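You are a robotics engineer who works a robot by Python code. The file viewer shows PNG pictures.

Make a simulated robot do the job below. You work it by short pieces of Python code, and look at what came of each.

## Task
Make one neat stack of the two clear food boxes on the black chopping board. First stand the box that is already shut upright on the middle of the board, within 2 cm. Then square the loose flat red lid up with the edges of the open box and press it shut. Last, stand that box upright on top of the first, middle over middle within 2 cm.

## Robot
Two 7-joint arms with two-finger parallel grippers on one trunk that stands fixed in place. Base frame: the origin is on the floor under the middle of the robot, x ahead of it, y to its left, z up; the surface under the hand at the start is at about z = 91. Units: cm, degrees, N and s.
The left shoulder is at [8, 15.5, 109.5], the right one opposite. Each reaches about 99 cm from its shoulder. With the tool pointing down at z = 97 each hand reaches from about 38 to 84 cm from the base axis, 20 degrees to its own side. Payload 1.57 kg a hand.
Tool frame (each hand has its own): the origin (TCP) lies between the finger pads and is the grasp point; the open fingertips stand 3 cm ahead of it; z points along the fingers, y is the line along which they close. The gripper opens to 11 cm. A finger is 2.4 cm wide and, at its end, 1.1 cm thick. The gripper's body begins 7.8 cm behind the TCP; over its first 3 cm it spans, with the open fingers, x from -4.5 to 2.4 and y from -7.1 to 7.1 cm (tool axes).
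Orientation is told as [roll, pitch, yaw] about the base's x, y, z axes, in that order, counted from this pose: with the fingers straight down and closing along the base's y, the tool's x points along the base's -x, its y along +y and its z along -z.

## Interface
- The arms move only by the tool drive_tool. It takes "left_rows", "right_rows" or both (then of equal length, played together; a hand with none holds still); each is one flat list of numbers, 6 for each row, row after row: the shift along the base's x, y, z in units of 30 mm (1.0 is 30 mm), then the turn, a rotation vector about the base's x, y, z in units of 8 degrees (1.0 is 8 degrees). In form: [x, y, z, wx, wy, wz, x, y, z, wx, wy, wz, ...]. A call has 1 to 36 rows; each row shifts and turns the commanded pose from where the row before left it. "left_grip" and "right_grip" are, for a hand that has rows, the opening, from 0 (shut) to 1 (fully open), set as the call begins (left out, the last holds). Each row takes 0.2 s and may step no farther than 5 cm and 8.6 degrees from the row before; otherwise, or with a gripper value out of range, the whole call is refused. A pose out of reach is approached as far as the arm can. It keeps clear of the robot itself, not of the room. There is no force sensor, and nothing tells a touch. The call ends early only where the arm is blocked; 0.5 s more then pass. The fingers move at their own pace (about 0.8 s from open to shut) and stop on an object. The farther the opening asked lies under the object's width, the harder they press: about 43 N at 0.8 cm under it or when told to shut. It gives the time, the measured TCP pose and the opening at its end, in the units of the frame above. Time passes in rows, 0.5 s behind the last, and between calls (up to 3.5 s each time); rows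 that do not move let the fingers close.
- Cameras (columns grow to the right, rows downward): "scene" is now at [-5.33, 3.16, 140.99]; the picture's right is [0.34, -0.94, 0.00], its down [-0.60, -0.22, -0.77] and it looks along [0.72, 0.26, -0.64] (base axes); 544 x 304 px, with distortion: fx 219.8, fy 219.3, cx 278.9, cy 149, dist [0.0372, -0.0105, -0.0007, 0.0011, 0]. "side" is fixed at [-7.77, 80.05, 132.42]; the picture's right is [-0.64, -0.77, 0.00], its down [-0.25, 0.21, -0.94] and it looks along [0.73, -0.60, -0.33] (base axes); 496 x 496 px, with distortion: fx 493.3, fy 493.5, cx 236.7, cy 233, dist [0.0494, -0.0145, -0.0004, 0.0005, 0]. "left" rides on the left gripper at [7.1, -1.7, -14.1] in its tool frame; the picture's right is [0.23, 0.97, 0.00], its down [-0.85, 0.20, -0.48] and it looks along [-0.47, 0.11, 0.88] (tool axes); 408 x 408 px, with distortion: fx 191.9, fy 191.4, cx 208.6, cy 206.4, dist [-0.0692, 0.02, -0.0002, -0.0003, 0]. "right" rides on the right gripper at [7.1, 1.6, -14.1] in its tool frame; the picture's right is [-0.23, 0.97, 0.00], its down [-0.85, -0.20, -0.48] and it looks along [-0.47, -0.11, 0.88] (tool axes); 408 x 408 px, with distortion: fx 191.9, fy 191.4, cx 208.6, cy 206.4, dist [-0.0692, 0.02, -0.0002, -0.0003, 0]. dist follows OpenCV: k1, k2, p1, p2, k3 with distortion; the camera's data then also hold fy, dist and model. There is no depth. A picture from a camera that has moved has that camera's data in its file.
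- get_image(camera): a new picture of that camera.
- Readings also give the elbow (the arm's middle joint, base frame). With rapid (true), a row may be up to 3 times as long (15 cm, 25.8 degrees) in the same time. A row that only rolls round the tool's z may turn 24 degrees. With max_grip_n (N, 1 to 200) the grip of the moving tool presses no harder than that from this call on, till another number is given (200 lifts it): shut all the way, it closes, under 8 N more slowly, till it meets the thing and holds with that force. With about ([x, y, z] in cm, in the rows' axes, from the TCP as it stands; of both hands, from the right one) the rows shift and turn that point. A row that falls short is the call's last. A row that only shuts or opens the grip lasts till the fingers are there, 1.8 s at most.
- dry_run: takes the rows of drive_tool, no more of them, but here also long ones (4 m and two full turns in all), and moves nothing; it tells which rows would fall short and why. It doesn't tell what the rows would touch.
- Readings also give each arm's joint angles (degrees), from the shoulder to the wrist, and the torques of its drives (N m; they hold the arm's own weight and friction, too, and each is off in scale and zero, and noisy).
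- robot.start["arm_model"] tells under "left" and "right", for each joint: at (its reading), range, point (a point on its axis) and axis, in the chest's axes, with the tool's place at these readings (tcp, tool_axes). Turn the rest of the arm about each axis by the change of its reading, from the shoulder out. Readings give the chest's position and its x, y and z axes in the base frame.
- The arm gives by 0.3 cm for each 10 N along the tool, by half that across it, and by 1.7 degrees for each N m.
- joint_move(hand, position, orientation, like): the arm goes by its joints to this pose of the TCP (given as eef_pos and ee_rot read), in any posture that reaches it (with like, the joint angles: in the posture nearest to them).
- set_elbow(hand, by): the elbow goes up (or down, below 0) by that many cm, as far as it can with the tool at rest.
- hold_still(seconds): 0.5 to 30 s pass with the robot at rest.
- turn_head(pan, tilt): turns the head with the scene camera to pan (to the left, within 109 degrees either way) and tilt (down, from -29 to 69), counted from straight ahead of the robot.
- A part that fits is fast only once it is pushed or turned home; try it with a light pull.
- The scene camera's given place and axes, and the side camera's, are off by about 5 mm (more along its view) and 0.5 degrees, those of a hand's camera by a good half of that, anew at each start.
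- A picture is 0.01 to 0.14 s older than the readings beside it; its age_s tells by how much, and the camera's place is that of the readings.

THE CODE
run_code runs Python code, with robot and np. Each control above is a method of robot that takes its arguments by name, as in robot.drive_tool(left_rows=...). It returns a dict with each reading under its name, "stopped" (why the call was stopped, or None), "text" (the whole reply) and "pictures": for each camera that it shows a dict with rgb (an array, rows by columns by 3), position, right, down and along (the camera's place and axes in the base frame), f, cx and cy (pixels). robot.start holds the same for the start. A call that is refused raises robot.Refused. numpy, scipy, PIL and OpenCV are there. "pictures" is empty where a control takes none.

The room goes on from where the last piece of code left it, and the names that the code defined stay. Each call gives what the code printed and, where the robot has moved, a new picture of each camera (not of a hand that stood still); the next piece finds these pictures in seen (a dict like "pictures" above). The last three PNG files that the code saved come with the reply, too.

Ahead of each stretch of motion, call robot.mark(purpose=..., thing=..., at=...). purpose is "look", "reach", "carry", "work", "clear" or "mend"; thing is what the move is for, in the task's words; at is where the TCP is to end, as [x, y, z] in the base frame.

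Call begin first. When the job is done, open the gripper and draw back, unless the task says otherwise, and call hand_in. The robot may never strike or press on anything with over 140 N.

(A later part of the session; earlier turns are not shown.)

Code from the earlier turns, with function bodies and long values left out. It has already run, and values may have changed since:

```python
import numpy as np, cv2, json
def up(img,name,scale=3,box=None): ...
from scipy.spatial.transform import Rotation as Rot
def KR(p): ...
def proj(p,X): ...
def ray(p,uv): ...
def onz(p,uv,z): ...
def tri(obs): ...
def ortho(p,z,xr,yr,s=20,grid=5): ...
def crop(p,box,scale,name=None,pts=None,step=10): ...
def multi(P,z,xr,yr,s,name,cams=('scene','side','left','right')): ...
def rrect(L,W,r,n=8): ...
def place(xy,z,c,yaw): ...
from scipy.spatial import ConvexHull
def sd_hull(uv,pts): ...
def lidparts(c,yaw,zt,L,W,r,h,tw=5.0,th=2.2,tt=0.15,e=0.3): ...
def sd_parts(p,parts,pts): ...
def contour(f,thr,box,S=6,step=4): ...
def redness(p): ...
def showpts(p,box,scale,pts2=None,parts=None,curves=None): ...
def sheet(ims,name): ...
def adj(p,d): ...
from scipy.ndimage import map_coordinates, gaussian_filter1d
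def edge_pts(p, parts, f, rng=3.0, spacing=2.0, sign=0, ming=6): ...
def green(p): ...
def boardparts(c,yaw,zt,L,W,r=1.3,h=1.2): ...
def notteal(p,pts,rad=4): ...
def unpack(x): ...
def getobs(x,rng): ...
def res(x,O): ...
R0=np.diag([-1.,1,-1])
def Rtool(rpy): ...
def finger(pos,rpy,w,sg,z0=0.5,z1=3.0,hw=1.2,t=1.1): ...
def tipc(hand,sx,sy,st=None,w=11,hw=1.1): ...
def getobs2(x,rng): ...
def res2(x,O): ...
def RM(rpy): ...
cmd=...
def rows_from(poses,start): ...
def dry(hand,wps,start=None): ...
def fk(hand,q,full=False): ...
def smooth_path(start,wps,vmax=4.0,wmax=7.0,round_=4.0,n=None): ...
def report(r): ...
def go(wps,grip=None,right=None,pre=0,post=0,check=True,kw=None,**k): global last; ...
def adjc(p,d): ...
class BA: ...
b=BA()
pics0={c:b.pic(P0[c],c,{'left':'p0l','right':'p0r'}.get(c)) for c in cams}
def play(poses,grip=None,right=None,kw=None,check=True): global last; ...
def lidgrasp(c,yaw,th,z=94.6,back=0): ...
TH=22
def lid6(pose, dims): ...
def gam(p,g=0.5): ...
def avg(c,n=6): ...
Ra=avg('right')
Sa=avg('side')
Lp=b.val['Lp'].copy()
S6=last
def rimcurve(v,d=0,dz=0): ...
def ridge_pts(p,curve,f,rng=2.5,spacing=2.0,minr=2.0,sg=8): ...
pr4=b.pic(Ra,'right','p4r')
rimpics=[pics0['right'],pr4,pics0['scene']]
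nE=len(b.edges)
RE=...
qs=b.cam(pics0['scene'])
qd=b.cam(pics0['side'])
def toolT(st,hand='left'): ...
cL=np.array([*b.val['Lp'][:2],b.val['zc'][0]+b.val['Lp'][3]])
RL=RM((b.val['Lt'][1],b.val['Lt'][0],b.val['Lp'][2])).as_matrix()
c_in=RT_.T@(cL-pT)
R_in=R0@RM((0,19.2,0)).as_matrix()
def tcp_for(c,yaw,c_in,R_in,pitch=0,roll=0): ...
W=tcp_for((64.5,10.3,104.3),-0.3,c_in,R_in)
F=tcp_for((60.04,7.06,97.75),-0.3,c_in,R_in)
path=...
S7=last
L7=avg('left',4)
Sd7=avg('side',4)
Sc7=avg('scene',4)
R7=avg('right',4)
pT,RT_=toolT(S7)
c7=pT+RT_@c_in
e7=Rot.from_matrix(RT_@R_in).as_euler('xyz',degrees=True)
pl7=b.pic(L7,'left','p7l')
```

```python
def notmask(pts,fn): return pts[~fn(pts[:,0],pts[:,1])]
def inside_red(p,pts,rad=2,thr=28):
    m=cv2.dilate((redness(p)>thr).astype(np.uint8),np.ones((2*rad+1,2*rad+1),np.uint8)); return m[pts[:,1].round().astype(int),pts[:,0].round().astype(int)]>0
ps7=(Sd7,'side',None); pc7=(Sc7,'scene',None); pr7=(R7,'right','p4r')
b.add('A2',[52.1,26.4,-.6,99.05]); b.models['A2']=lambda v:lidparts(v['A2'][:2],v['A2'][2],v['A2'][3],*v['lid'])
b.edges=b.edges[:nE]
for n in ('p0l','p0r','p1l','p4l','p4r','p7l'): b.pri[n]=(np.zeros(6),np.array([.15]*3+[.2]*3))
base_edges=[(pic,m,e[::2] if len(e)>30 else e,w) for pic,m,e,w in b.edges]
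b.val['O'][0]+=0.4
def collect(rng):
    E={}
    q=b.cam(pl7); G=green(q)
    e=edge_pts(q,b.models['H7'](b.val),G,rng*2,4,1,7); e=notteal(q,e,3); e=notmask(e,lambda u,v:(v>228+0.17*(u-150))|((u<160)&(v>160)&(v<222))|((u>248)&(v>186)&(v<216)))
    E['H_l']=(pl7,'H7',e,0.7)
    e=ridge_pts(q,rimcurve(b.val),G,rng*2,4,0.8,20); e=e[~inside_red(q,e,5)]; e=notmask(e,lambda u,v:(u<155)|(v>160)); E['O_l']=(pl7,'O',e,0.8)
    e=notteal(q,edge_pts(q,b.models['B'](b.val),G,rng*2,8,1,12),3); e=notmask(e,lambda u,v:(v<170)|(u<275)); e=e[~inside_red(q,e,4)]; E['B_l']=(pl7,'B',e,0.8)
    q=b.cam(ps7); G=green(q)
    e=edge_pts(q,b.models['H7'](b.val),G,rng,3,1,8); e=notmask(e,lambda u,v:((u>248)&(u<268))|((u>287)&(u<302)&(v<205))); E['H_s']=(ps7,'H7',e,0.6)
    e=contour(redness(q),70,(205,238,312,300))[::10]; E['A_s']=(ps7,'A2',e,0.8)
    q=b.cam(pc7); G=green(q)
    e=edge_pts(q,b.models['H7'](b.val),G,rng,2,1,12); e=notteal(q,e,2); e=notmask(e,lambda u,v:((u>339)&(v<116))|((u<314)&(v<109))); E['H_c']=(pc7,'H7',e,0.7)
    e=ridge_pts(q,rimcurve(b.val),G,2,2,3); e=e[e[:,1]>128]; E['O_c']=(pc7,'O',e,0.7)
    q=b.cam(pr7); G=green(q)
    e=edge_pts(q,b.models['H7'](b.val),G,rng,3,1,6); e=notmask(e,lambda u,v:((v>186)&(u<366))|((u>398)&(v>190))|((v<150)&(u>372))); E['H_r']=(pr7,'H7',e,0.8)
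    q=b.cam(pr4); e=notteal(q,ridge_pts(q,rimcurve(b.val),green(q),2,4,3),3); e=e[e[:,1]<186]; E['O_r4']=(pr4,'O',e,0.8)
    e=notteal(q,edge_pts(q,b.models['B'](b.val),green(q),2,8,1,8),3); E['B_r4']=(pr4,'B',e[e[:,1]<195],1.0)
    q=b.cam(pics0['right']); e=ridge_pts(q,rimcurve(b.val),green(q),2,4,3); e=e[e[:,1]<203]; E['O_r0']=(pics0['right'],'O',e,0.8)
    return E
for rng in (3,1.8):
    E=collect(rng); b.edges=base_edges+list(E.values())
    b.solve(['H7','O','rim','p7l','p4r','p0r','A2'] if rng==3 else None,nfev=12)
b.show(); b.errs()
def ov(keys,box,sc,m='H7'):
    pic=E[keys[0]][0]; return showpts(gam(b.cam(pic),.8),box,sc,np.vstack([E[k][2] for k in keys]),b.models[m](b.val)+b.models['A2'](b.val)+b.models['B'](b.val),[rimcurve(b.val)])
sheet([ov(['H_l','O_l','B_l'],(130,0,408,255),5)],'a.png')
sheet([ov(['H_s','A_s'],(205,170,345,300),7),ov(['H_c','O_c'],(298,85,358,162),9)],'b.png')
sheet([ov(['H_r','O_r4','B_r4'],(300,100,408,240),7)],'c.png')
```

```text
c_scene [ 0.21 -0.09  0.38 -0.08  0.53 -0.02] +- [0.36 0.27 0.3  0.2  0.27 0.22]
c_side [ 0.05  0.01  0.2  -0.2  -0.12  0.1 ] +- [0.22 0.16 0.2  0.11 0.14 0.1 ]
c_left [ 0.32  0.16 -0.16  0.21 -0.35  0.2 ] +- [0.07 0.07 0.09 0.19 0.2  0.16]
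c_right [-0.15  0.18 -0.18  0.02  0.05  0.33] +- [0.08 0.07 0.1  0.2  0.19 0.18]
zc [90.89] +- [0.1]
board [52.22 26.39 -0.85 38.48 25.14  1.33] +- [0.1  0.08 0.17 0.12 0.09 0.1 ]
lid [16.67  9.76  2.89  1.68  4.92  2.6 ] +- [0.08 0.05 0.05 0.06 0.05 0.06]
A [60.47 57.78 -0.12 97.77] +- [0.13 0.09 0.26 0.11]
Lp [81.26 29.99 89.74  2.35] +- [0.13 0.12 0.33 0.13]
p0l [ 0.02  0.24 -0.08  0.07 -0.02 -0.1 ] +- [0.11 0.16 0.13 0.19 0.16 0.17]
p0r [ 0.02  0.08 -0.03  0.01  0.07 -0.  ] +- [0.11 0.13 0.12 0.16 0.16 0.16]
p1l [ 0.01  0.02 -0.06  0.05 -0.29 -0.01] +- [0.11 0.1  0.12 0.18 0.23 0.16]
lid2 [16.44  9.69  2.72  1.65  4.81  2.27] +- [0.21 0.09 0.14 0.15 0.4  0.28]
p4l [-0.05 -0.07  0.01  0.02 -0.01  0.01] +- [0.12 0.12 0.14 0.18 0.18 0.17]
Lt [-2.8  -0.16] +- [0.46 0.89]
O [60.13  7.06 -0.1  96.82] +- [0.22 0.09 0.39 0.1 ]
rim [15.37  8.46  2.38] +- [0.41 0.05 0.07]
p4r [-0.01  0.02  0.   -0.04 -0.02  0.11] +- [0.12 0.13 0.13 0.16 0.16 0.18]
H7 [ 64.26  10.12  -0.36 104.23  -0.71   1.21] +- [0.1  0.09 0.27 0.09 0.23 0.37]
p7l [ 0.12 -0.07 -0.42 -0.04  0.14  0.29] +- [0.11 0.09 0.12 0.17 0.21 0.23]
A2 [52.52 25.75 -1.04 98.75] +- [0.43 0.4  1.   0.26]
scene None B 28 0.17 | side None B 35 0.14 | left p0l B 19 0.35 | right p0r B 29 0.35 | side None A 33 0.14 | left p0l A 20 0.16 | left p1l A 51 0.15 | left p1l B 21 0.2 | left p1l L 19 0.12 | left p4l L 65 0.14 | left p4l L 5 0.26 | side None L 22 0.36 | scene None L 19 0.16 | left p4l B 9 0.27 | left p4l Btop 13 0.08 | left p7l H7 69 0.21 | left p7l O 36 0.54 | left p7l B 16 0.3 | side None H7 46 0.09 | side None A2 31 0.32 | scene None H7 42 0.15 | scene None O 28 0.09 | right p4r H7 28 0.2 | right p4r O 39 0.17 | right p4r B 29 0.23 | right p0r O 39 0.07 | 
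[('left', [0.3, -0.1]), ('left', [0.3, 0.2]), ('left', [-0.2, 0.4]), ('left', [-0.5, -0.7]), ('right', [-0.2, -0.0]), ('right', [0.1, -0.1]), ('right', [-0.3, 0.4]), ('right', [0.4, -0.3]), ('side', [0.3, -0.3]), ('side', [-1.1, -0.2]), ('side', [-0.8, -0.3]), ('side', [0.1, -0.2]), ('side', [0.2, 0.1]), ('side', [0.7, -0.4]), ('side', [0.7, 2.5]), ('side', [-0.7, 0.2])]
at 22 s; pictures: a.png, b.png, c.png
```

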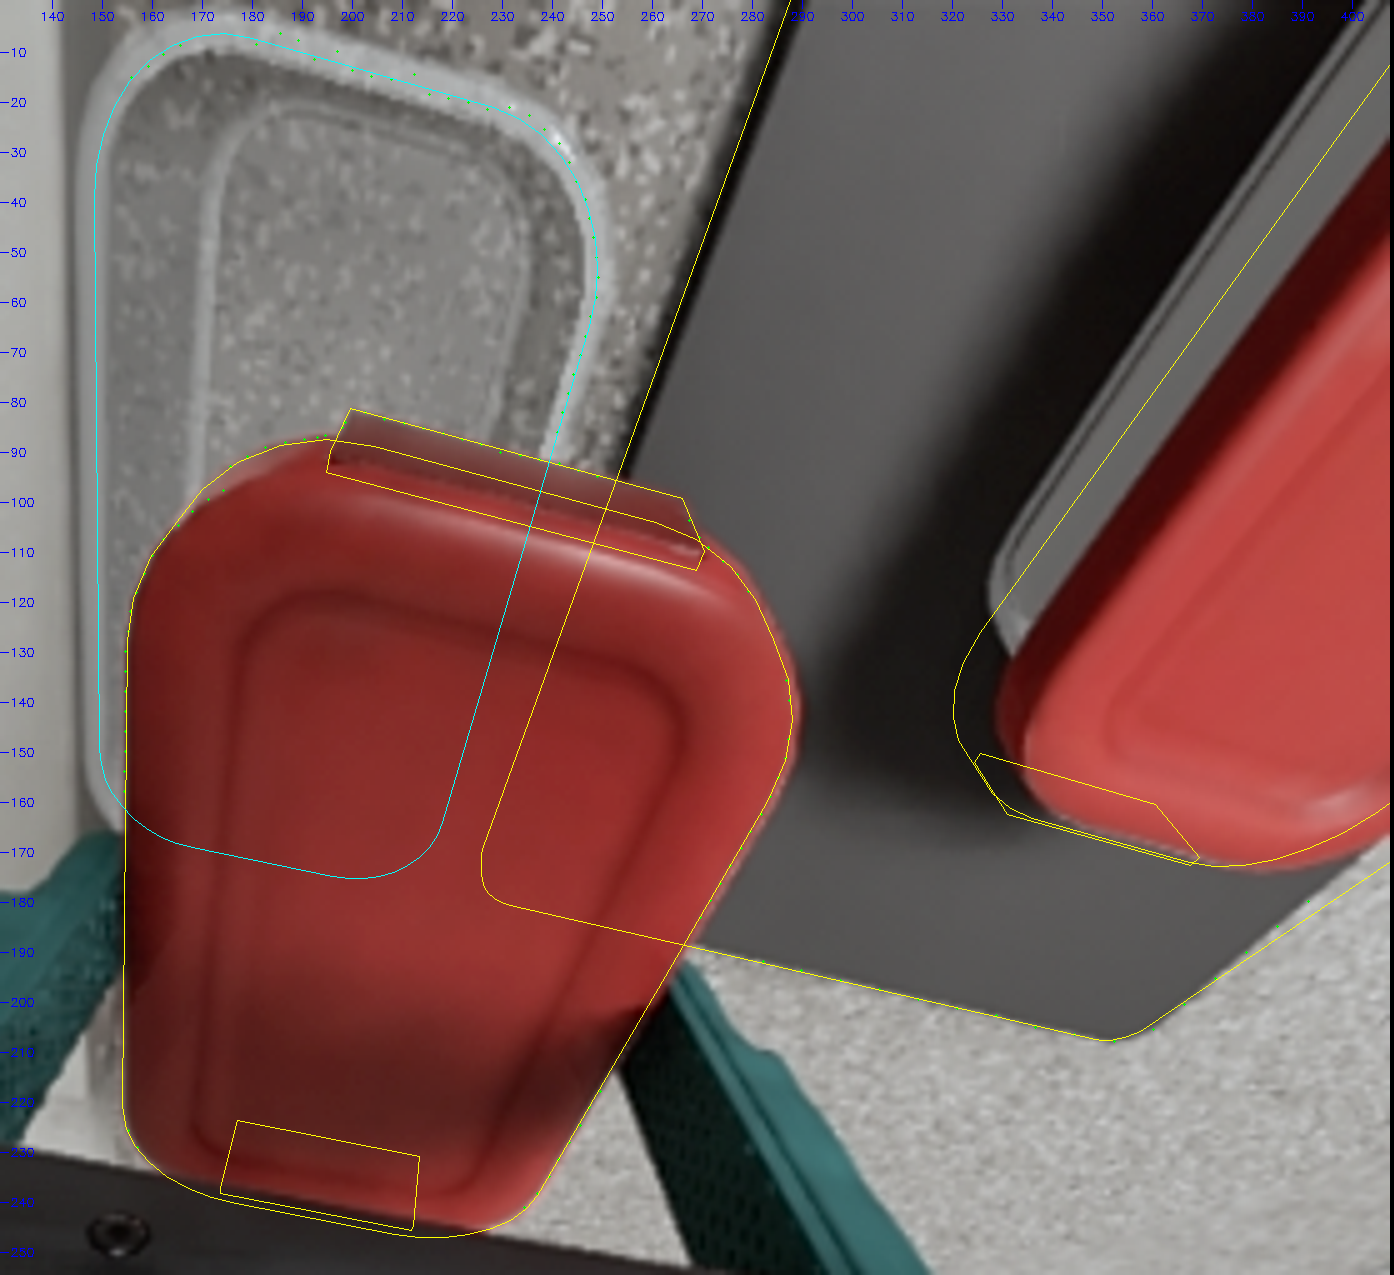

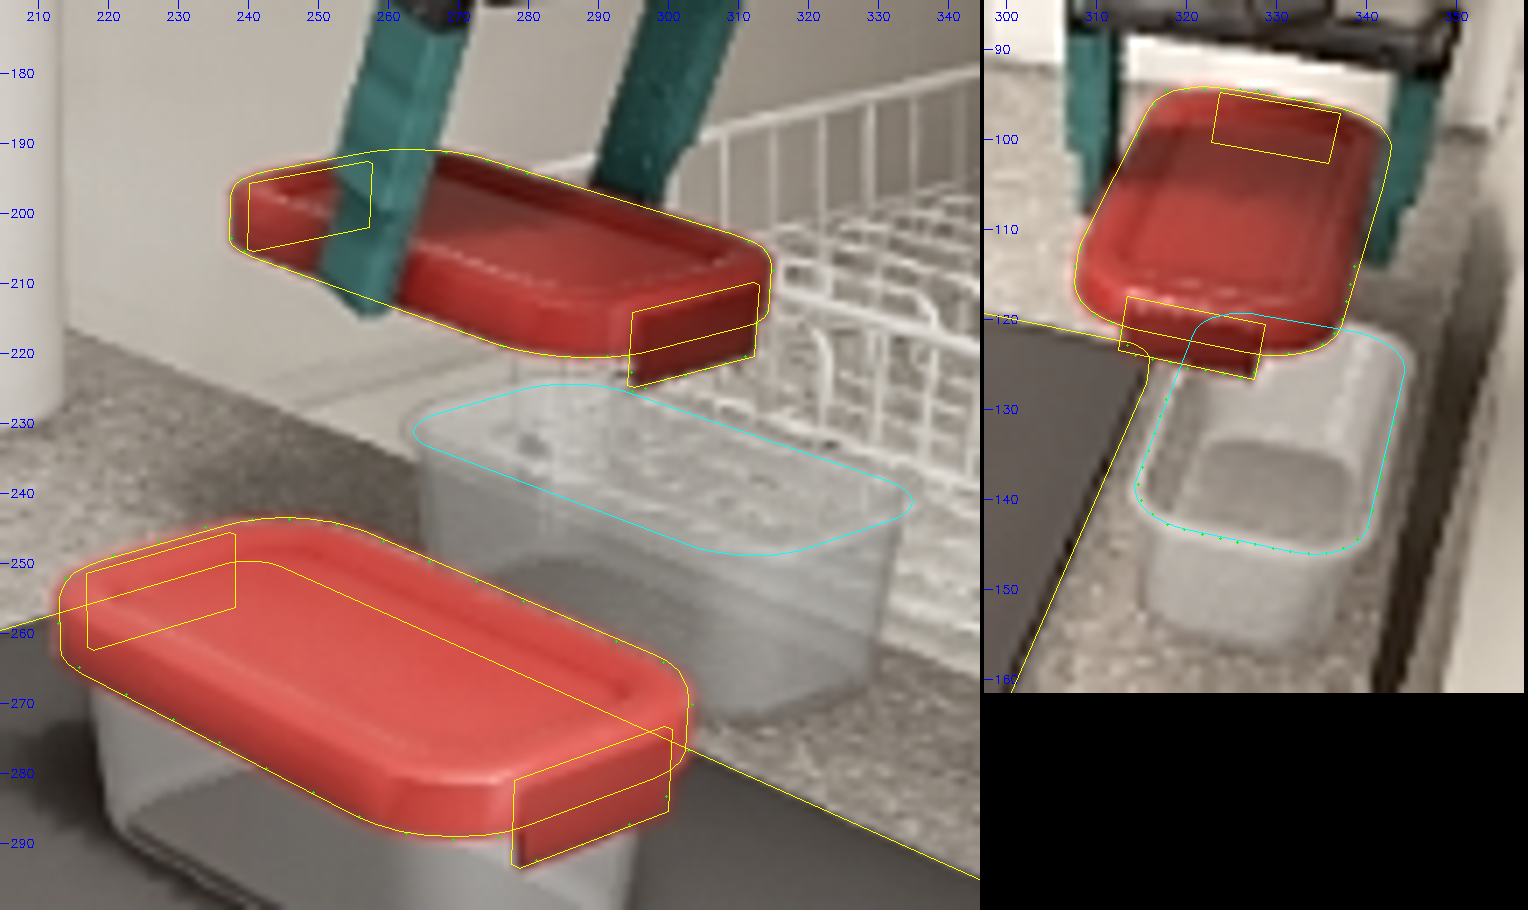

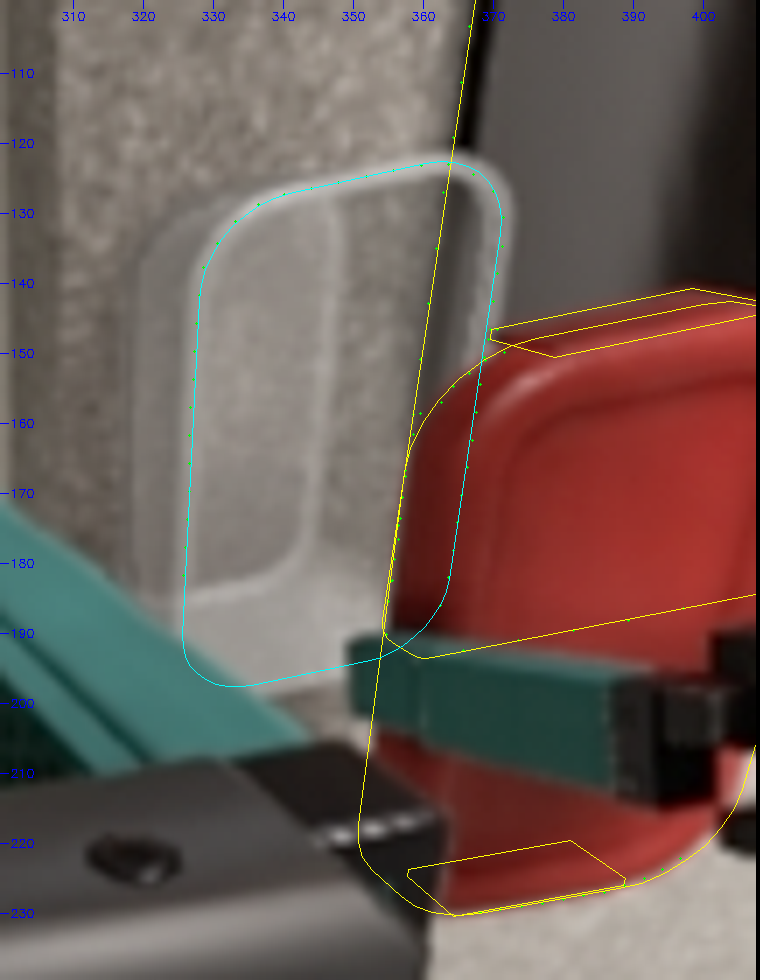

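```python
class BA2(BA):
    def resid(b,val,free=None):
        r=[BA.resid(b,val)]
        for f in b.extra: r.append(np.atleast_1d(f(val)))
        return np.concatenate(r)
b.__class__=BA2
b.extra=[lambda v:(v['rim'][0]-v['rim'][1]-v['lid'][0]+v['lid'][1])/0.05, lambda v:(v['A2'][3]-v['A'][3]-v['board'][5])/0.03, lambda v:(v['lid2']-v['lid'])[:3]/0.03]
b.val['A2']=np.array([52.1,26.35,-.6,99.08])
q=b.cam(pl7)
e=contour(redness(q),30,(320,60,408,180))[::12]; e=e[(e[:,1]>148)&(e[:,0]>335)]
E['A_l']=(pl7,'A2',e,0.8)
# rim: inner and outer edge of its bright band in the left picture
G=green(q); b.add('band',[0.2],[0.1])
b.models['Oo']=lambda v:[rimcurve(v,v['band'][0])]; b.models['Oi']=lambda v:[rimcurve(v,-v['band'][0])]
eo=edge_pts(q,b.models['Oo'](b.val),G,2.5,4,-1,4); eo=eo[~inside_red(q,eo,5)]; eo=eo[(eo[:,1]<90)&(eo[:,0]>175)]
ei=edge_pts(q,b.models['Oi'](b.val),G,2.5,4,1,4); ei=ei[~inside_red(q,ei,5)]; ei=ei[ei[:,1]<125]
E['Oo_l']=(pl7,'Oo',eo,0.8); E['Oi_l']=(pl7,'Oi',ei,0.8); E.pop('O_l',None)
E['O_s']=(ps7,'Oo',np.array([[262.2,230.8],[272,224.8],[285,222.8]]),1.2)
b.edges=base_edges+list(E.values()); b.solve(nfev=15)
b.show(); b.errs()
sheet([ov(['H_l','Oo_l','Oi_l','B_l','A_l'],(130,0,408,255),5)],'a.png')
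pT,RT_=toolT(S7); h=b.val['H7']
print(RT_.T@(np.array([h[0],h[1],h[3]])-pT), Rot.from_matrix(R0@RT_.T@RM((h[5],h[4],h[2])).as_matrix()).as_euler('xyz',degrees=True))
print(L7['position'], pT+RT_@np.array([7.1,-1.7,-14.1]))
```

```text
c_scene [ 0.26 -0.16  0.38 -0.14  0.52 -0.07] +- [0.37 0.27 0.3  0.2  0.27 0.22]
c_side [-0.01 -0.06  0.24 -0.24 -0.08  0.1 ] +- [0.22 0.15 0.2  0.11 0.14 0.09]
c_left [ 0.32  0.12 -0.19  0.08 -0.33  0.15] +- [0.08 0.07 0.09 0.19 0.2  0.15]
c_right [-0.14  0.18 -0.17  0.02  0.04  0.32] +- [0.08 0.07 0.1  0.2  0.19 0.17]
zc [90.9] +- [0.09]
board [52.22 26.38 -0.83 38.46 25.18  1.28] +- [0.09 0.08 0.17 0.11 0.08 0.07]
lid [16.67  9.73  2.88  1.65  4.89  2.57] +- [0.08 0.05 0.05 0.06 0.05 0.06]
A [60.42 57.8  -0.11 97.79] +- [0.12 0.09 0.26 0.09]
Lp [81.25 29.99 89.79  2.28] +- [0.13 0.12 0.34 0.09]
p0l [ 0.03  0.21 -0.08  0.11 -0.01 -0.1 ] +- [0.11 0.16 0.13 0.21 0.16 0.17]
p0r [-0.01  0.1  -0.04  0.02  0.06  0.01] +- [0.11 0.13 0.12 0.16 0.16 0.16]
p1l [ 0.03 -0.01 -0.06  0.1  -0.29  0.05] +- [0.11 0.1  0.11 0.19 0.23 0.15]
lid2 [16.67  9.73  2.88  1.6   4.73  2.01] +- [0.08 0.05 0.05 0.14 0.39 0.23]
p4l [-0.04 -0.09 -0.03  0.04 -0.02  0.  ] +- [0.12 0.12 0.12 0.18 0.18 0.17]
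Lt [-2.73 -0.35] +- [0.41 0.86]
O [60.15  7.   -0.25 96.89] +- [0.1  0.09 0.29 0.1 ]
rim [15.4   8.46  2.34] +- [0.09 0.04 0.05]
p4r [ 0.01  0.02  0.02 -0.05 -0.02  0.08] +- [0.12 0.13 0.13 0.16 0.16 0.17]
H7 [ 6.423e+01  1.014e+01 -8.000e-02  1.042e+02 -8.400e-01  1.080e+00] +- [0.1  0.09 0.26 0.09 0.22 0.36]
p7l [ 0.12 -0.15 -0.37 -0.17  0.21  0.1 ] +- [0.11 0.1  0.12 0.21 0.23 0.16]
A2 [52.08 26.29 -0.7  99.07] +- [0.11 0.11 0.94 0.09]
band [0.23] +- [0.01]
scene None B 28 0.19 | side None B 35 0.24 | left p0l B 19 0.47 | right p0r B 29 0.35 | side None A 33 0.12 | left p0l A 20 0.14 | left p1l A 51 0.14 | left p1l B 21 0.2 | left p1l L 19 0.12 | left p4l L 65 0.12 | left p4l L 5 0.37 | side None L 22 0.38 | scene None L 19 0.18 | left p4l B 9 0.28 | left p4l Btop 13 0.09 | left p7l H7 69 0.19 | left p7l B 16 0.3 | side None H7 46 0.09 | side None A2 31 0.35 | scene None H7 42 0.14 | scene None O 28 0.09 | right p4r H7 28 0.17 | right p4r O 39 0.19 | right p4r B 29 0.21 | right p0r O 39 0.1 | left p7l A2 9 0.33 | left p7l Oo 32 0.49 | left p7l Oi 61 0.11 | side None Oo 3 0.79 | 
[('left', [0.3, -0.0]), ('left', [0.3, 0.2]), ('left', [-0.3, 0.5]), ('left', [-0.6, -0.6]), ('right', [-0.2, -0.1]), ('right', [0.0, -0.1]), ('right', [-0.3, 0.4]), ('right', [0.4, -0.3]), ('side', [0.4, -0.2]), ('side', [-1.0, -0.1]), ('side', [-0.7, -0.3]), ('side', [0.1, -0.3]), ('side', [0.3, 0.0]), ('side', [0.7, -0.5]), ('side', [0.6, 2.4]), ('side', [-0.8, 0.1])]
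[-0.17258686  0.01855627  1.51050534] [ 0.91316894 18.56218055  0.06277434]
[ 52.32   8.29 116.29] [ 52.18561023   8.41052069 116.50541723]
at 22 s; pictures: a.png
```

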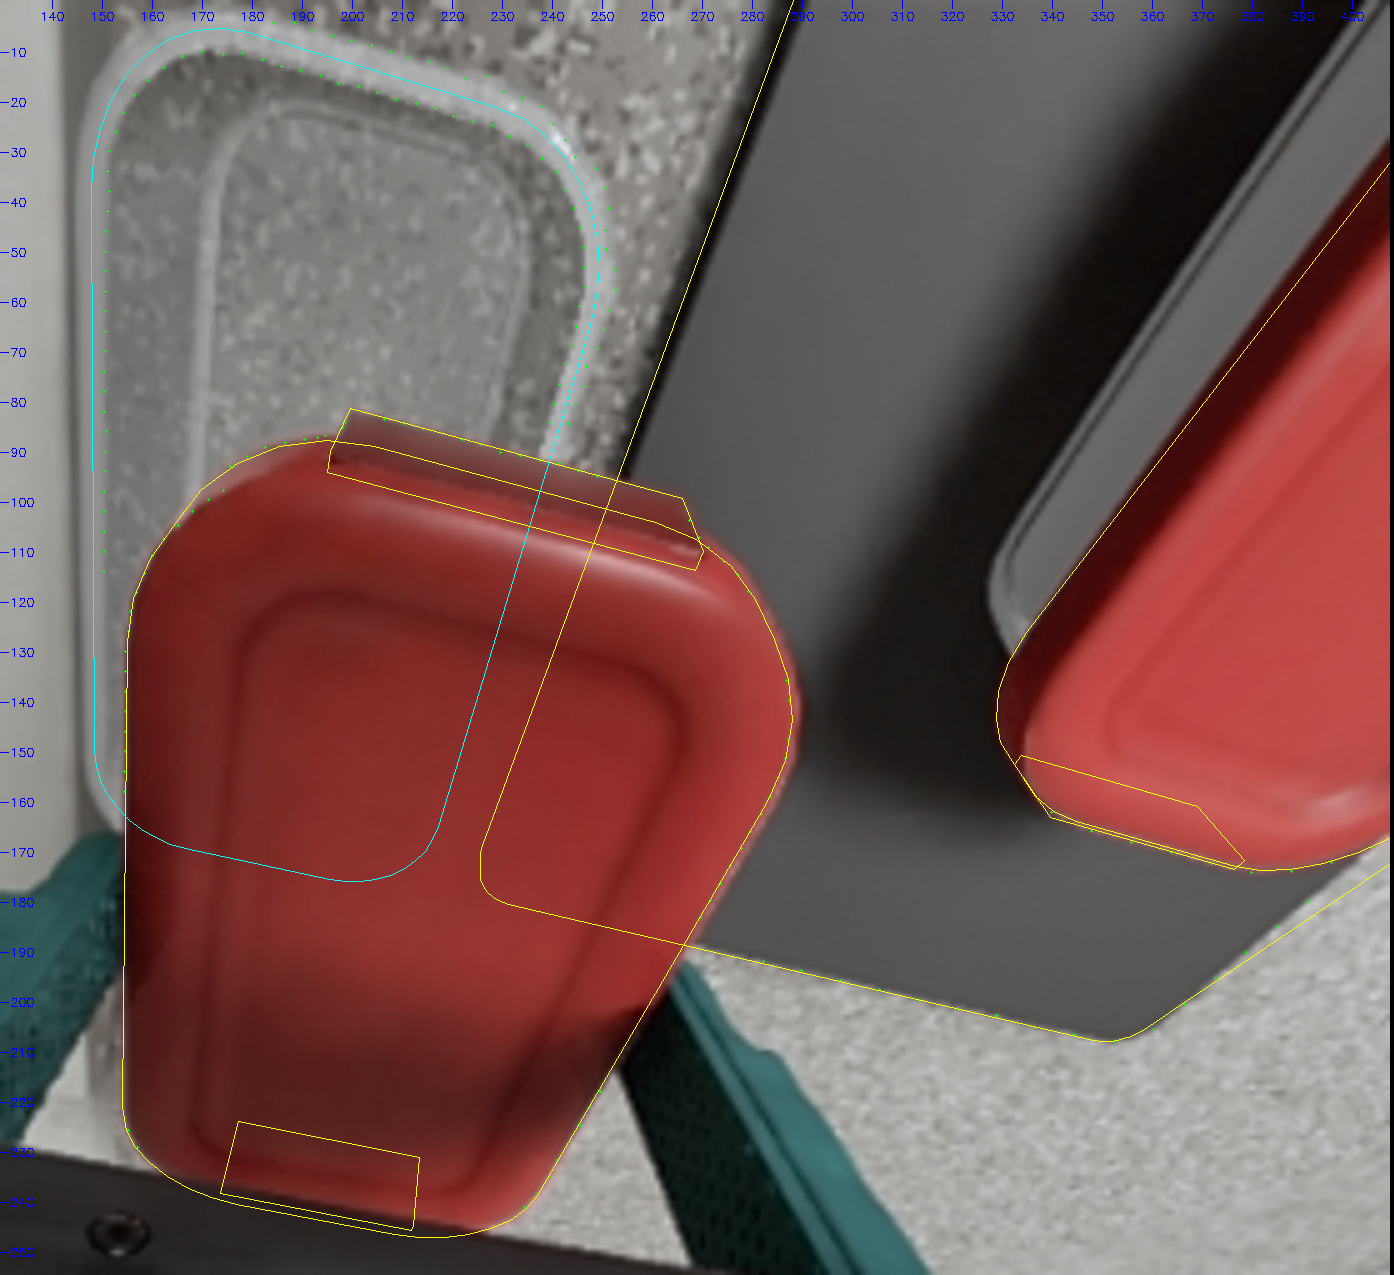

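```python
def relmove(h,c,yaw,pitch=0,roll=0,base=None):
    # commanded pose that takes the held lid from measured pose h to the asked one
    base=base or cmd['left']
    D=RM((roll,pitch,yaw))*RM((h[5],h[4],h[2])).inv(); c0=np.array([h[0],h[1],h[3]])
    return np.array(c)+D.apply(base[0]-c0), D*base[1]
h=b.val['H7'].copy(); h[5]=0.8; O_=b.val['O']
T1=relmove(h,(O_[0]+0.3,O_[1]+0.2,101.6),O_[2]); T2=relmove(h,(O_[0],O_[1],100.0),O_[2])
print(T2[0],T2[1].as_euler('xyz',degrees=True))
robot.mark(purpose='carry',thing='the loose flat red lid',at=[59.3,7.0,99.1])
r=go([T1,T2],vmax=2.2,round_=1.5)
```

```text
[ 59.68245671   7.1876838  101.39837454] [ -0.84635902 -18.36314391  -0.20338917]
left [59.52, 7.18, 101.32] [-0.6, -18.3, 0.1] w 9.68 | cmd [ 59.68   7.19 101.4 ] [ -0.8 -18.4  -0.2]
right [50.09, -20.23, 120.54] [0.0, 0.1, -0.1] w 10.99 | cmd [ 50.  -20.  120.6] [0. 0. 0.]
t 23.3 stopped None q [-0.7, 21.1, 15.3, 114.3, -33.5, 33.6, 39.0] tau [-3.34, -16.52, 1.98, -6.65, -0.13, -0.5, 0.06] elbow [25.32, 20.15, 144.49]
at 23 s; pictures: scene, left, side
```

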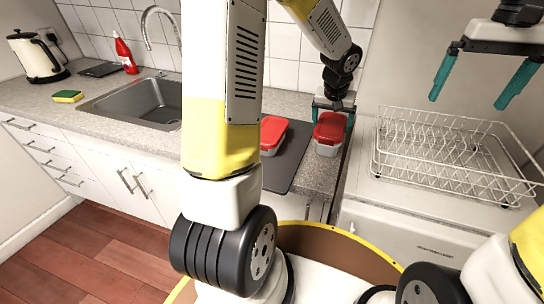

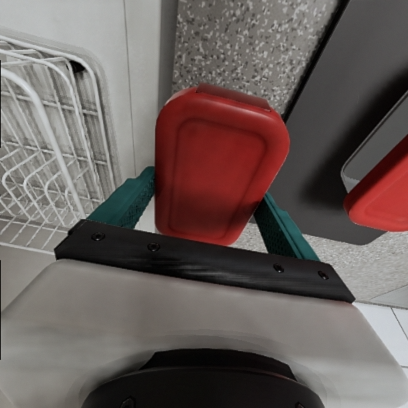

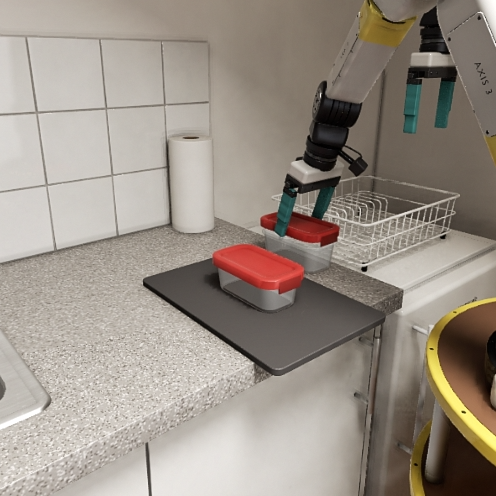

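```python
S8=last; L8=avg('left',3); Sd8=avg('side',4); Sc8=avg('scene',4); R8=avg('right',4)
def fitlid(name,init,Sd,Sc,Rr,masks,rngs=(2.5,1.5),show=True):
    f=BA(); f.val={k:v.copy() for k,v in b.val.items()}; f.models=b.models; f.add(name,init,[3,3,3,3,3,1.0])
    f.models[name]=lambda v:lid6(v[name],v['lid'])
    pics={'side':(Sd,'side',None),'scene':(Sc,'scene',None),'right':(Rr,'right','p4r')}
    for rng in rngs:
        f.edges=[]; EE={}
        for c,pic in pics.items():
            if pic[0] is None: continue
            q=f.cam(pic); e=edge_pts(q,f.models[name](f.val),green(q),rng,2,1,8 if c!='right' else 5); e=notteal(q,e,2); e=notmask(e,masks[c]); EE[c]=e
            f.edges.append((pic,name,e,0.6))
        f.solve([name])
    f.show(); f.errs(); b.val[name]=f.val[name]
    return f,pics,EE
no=lambda u,v:np.zeros(len(u),bool)
f,pics,EE=fitlid('H8',[60.15,7.0,-.25,100,0,0],Sd8,Sc8,R8,{'side':lambda u,v:((u>272)&(u<293))|((u>310)&(u<326)&(v<226)),'scene':lambda u,v:((u>346)&(v<132))|((u<318)&(v<126)),'right':lambda u,v:(v>196)|((v>160)&(v<180))})
def ov2(f,pics,EE,name,c,box,sc,cv=True): return showpts(gam(f.cam(pics[c]),.8),box,sc,EE.get(c),f.models[name](f.val),[rimcurve(b.val,0.22)] if cv else None)
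sheet([ov2(f,pics,EE,'H8','side',(250,195,350,280),9),ov2(f,pics,EE,'H8','scene',(302,100,360,162),10)],'a.png')
sheet([ov2(f,pics,EE,'H8','right',(310,105,408,225),8),crop(gam(L8,.8),(140,65,305,150),5)],'b.png')
pT,RT_=toolT(S8); print(pT+RT_@np.array([-0.17,0.02,1.51]))
```

```text
H8 [60.25  7.1  -0.37 99.99  0.48 -0.56] +- [0.02 0.02 0.27 0.02 0.16 0.27]
side None H8 65 0.16 | scene None H8 45 0.19 | right p4r H8 73 0.3 | 
[]
[60.15556243  7.18529578 99.93962601]
at 23 s; pictures: a.png, b.png
```

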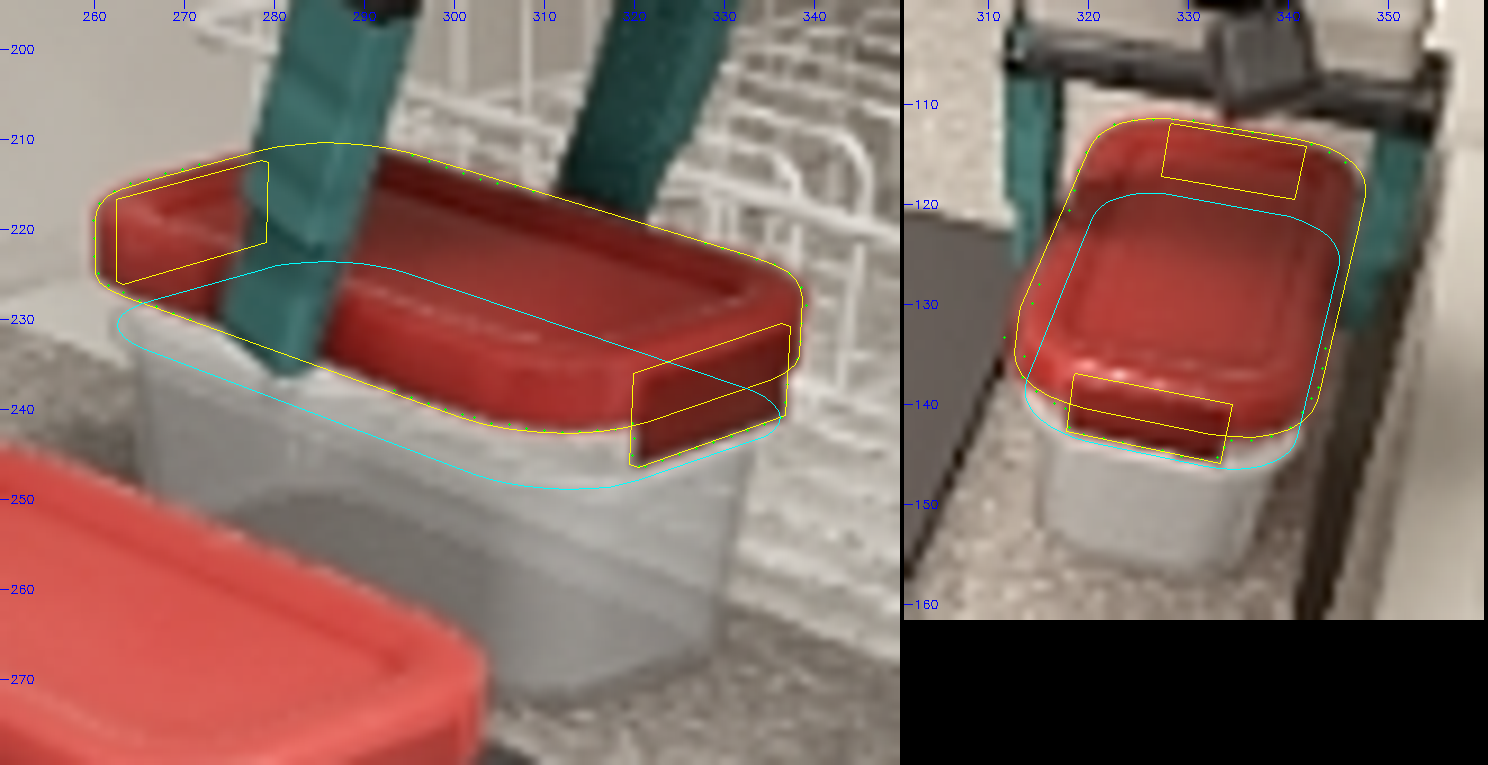

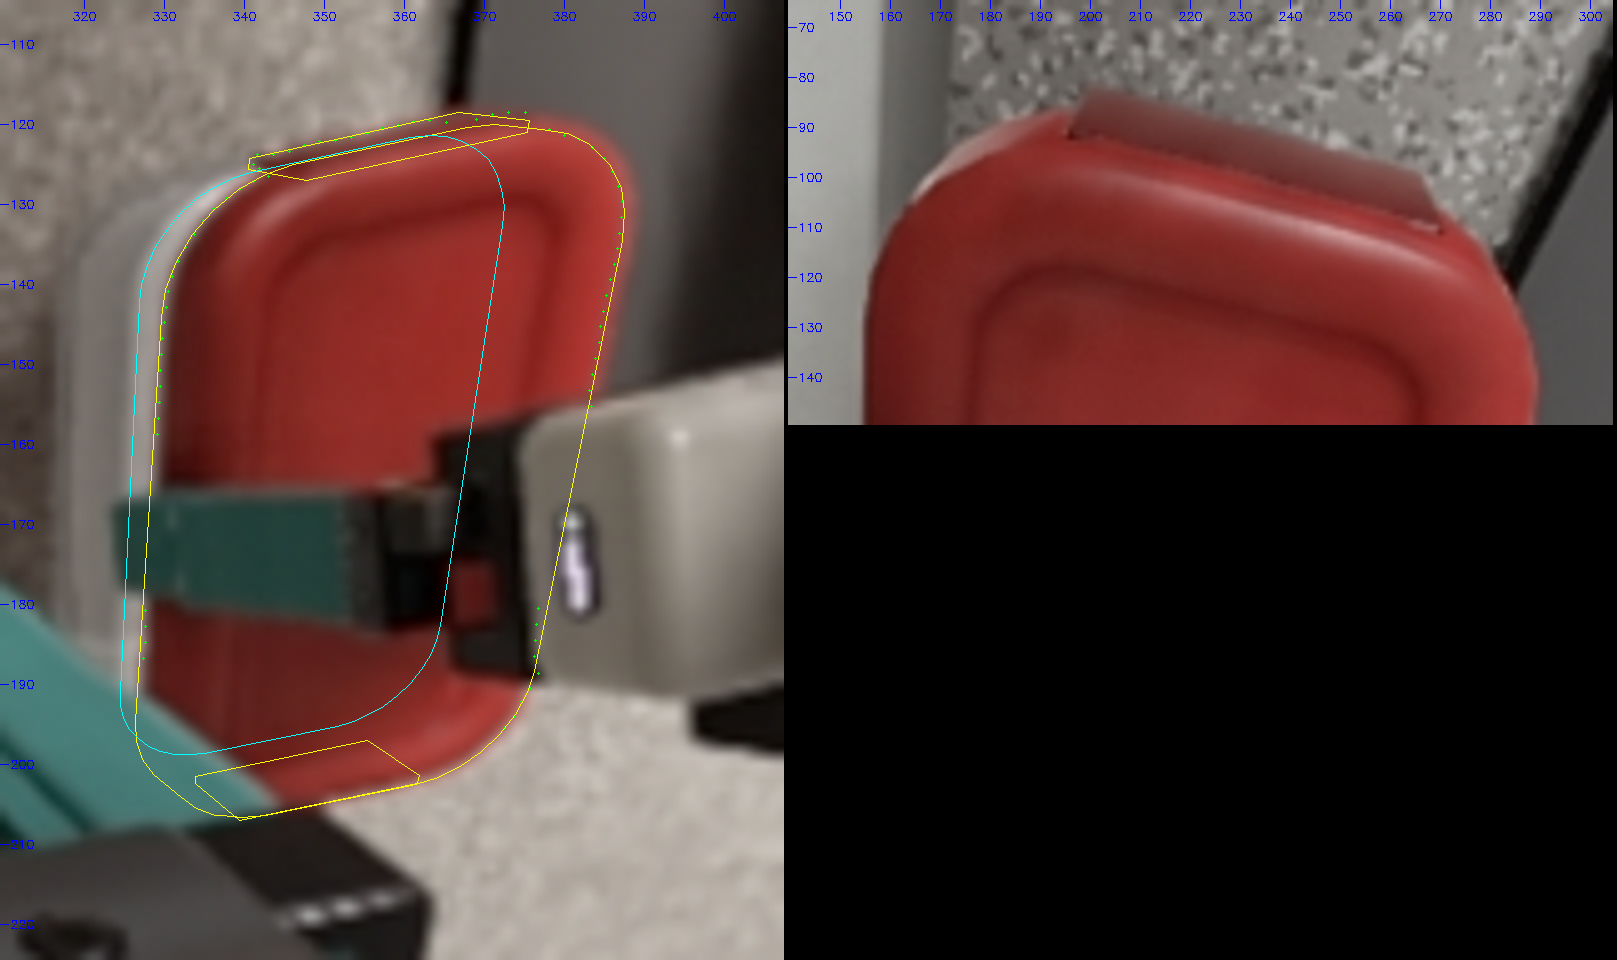

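```python
h=np.array([60.2,7.12,-0.25,99.98,0.25,-0.25])
base8=cmd['left']
def at_z(z,dx=0,dy=0): return relmove(h,(O_[0]+dx,O_[1]+dy,z),O_[2],base=base8)
robot.mark(purpose='carry',thing='the loose flat red lid',at=[59.5,7.05,99.2])
r=play([at_z(z) for z in (99.7,99.2,98.75,98.35,98.05,97.85)])
def force(r,ref):
    # rough vertical push from the change of torque in joints 2 and 4
    q=np.array(r['left_joint angles']); J=np.array([(fk('left',q+0.1*np.eye(7)[i])[0]-fk('left',q)[0])/np.radians(0.1)/100 for i in range(7)])
    d=np.array(r['left_joint torques'])-np.array(ref['left_joint torques'])
    return np.linalg.lstsq(J,d,rcond=None)[0].round(1)
print('force of the hand',force(r,S8))
S9=last; Sd9=avg('side',3); Sc9=avg('scene',3); R9=avg('right',3)
masks={'side':lambda u,v:((u>272)&(u<293))|((u>310)&(u<326)&(v<236)),'scene':lambda u,v:((u>345)&(v<137))|((u<318)&(v<131))|(v<119),'right':lambda u,v:(v>194)|((v>156)&(v<178))|((v>150)&(u>365))}
f,pics,EE=fitlid('H9',[60.15,7.0,-.25,98.1,0,0],Sd9,Sc9,R9,masks,rngs=(3,2,1.5))
sheet([ov2(f,pics,EE,'H9','side',(250,200,350,285),9,0),ov2(f,pics,EE,'H9','scene',(302,100,360,162),10,0)],'a.png')
sheet([ov2(f,pics,EE,'H9','right',(310,105,408,225),6,0)],'b.png')
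```

```text
left [59.61, 6.94, 99.91] [-0.2, -19.8, 0.0] w 9.68 | cmd [59.62  7.07 99.27] [ -0.6 -18.6  -0.3]
right [50.12, -20.24, 120.52] [0.0, 0.1, -0.1] w 10.99 | cmd [ 50.  -20.  120.6] [0. 0. 0.]
t 24.9 stopped None q [-3.1, 22.1, 12.7, 116.0, -37.6, 29.8, 43.4] tau [-1.6, -9.63, 0.67, -3.37, 0.22, -0.12, 0.08] elbow [26.4, 19.56, 144.31]
force of the hand [  3.4   0.  -14.1]
H9 [ 6.034e+01  6.850e+00 -1.000e-02  9.863e+01 -7.000e+00 -4.700e-01] +- [0.02 0.03 0.32 0.02 0.22 0.3 ]
side None H9 66 0.15 | scene None H9 29 0.13 | right p4r H9 56 0.27 | 
[]
at 25 s; pictures: scene, left, side, a.png, b.png
```

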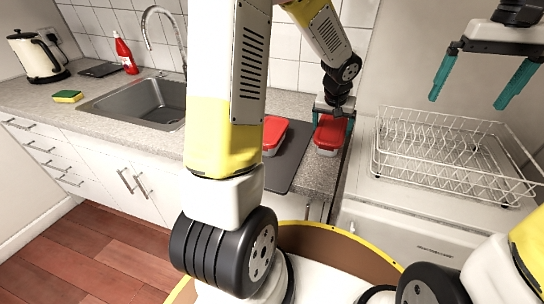

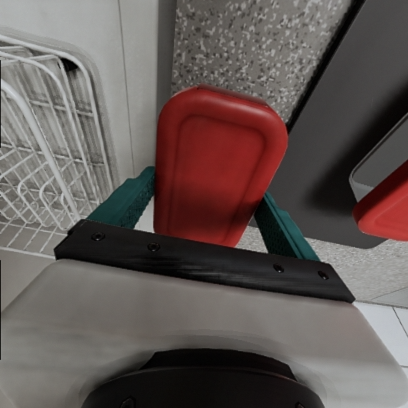

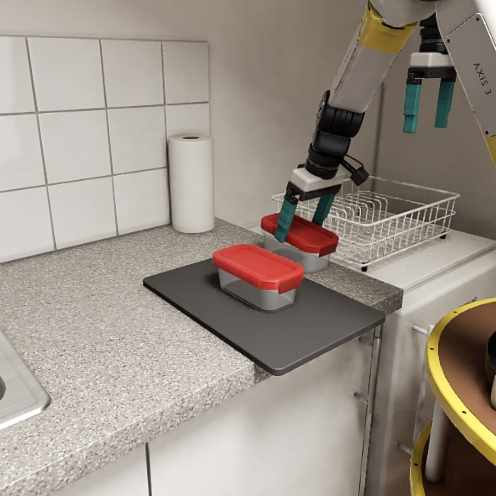

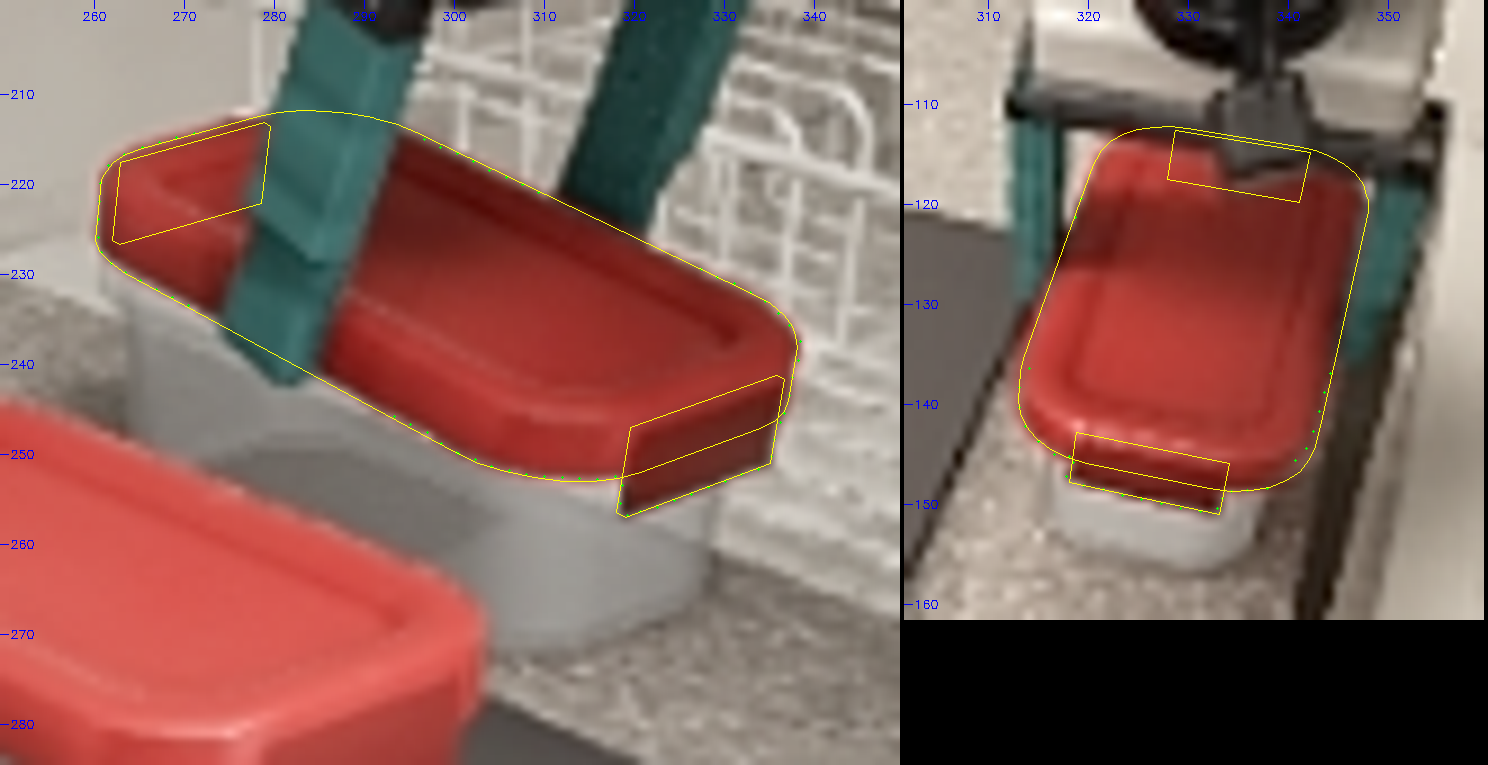

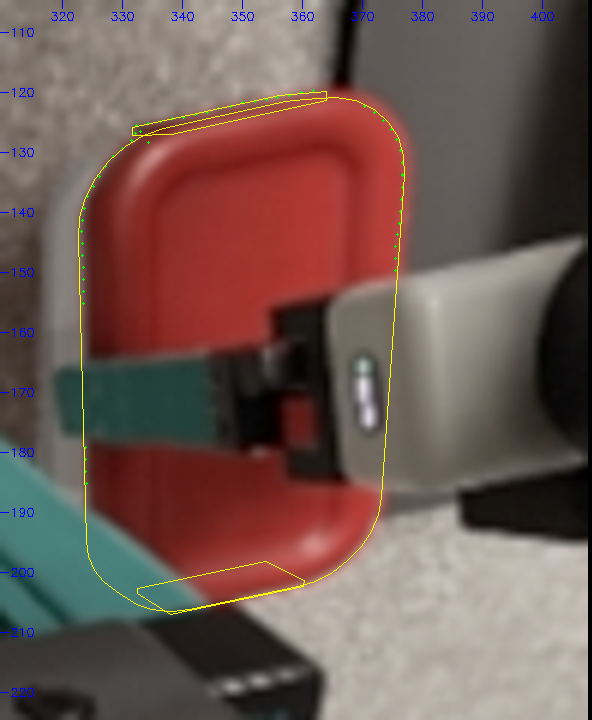

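```python
L9=avg('left',3)
def pair(p,q,box,sc): 
    return [crop(gam(p,.8),box,sc),crop(gam(q,.8),box,sc)]
sheet(pair(Sd8,Sd9,(252,208,300,262),14),'a.png')
sheet(pair(Sd8,Sd9,(295,235,345,280),14),'b.png')
sheet(pair(Sc8,Sc9,(308,132,348,162),12)+pair(R8,R9,(312,115,345,195),8),'c.png')
def step_x(p,v0,v1,u0,u1,sign):
    G=green(p); k=np.arange(u0,u1,0.05); out=[]
    for v_ in range(v0,v1):
        pr=map_coordinates(G,[np.full(len(k),v_),k],order=3); d=sign*gaussian_filter1d(pr,10,order=1); out.append(k[d.argmax()])
    return np.mean(out).round(2)
def step_y(p,u0,u1,v0,v1,sign):
    G=green(p); k=np.arange(v0,v1,0.05); out=[]
    for u in range(u0,u1):
        pr=map_coordinates(G,[k,np.full(len(k),u)],order=3); d=sign*gaussian_filter1d(pr,10,order=1); out.append(k[d.argmax()])
    return np.mean(out).round(2)
def boxmarks(Sd,Sc,Rr):
    return dict(side_left=step_x(Sd,241,248,260,270,1),side_right=step_x(Sd,262,266,324,333,-1),side_bot=step_y(Sd,308,316,267,276,-1),side_bot2=step_y(Sd,318,325,265,274,-1),sc_left=step_x(Sc,149,152,312,320,1),right_side=step_x(Rr,140,158,315,321,1))
for a in [(Sd7,Sc7,R7),(Sd8,Sc8,R8),(Sd9,Sc9,R9)]: print(boxmarks(*a))
q=b.cam(ps7); X=np.array([66.5,10,94]); print([(proj(q,X+d)-proj(q,X)).round(2) for d in np.eye(3)])
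```

```text
{'side_left': np.float64(264.67), 'side_right': np.float64(328.49), 'side_bot': np.float64(271.67), 'side_bot2': np.float64(268.39), 'sc_left': np.float64(315.8), 'right_side': np.float64(319.02)}
{'side_left': np.float64(265.32), 'side_right': np.float64(328.55), 'side_bot': np.float64(271.56), 'side_bot2': np.float64(268.35), 'sc_left': np.float64(315.82), 'right_side': np.float64(317.02)}
{'side_left': np.float64(264.48), 'side_right': np.float64(327.8), 'side_bot': np.float64(272.78), 'side_bot2': np.float64(268.42), 'sc_left': np.float64(316.68), 'right_side': np.float64(316.72)}
[array([[-3.08, -1.22]]), array([[-3.35,  1.04]]), array([[ 0.08, -4.27]])]
at 25 s; pictures: a.png, b.png, c.png
```

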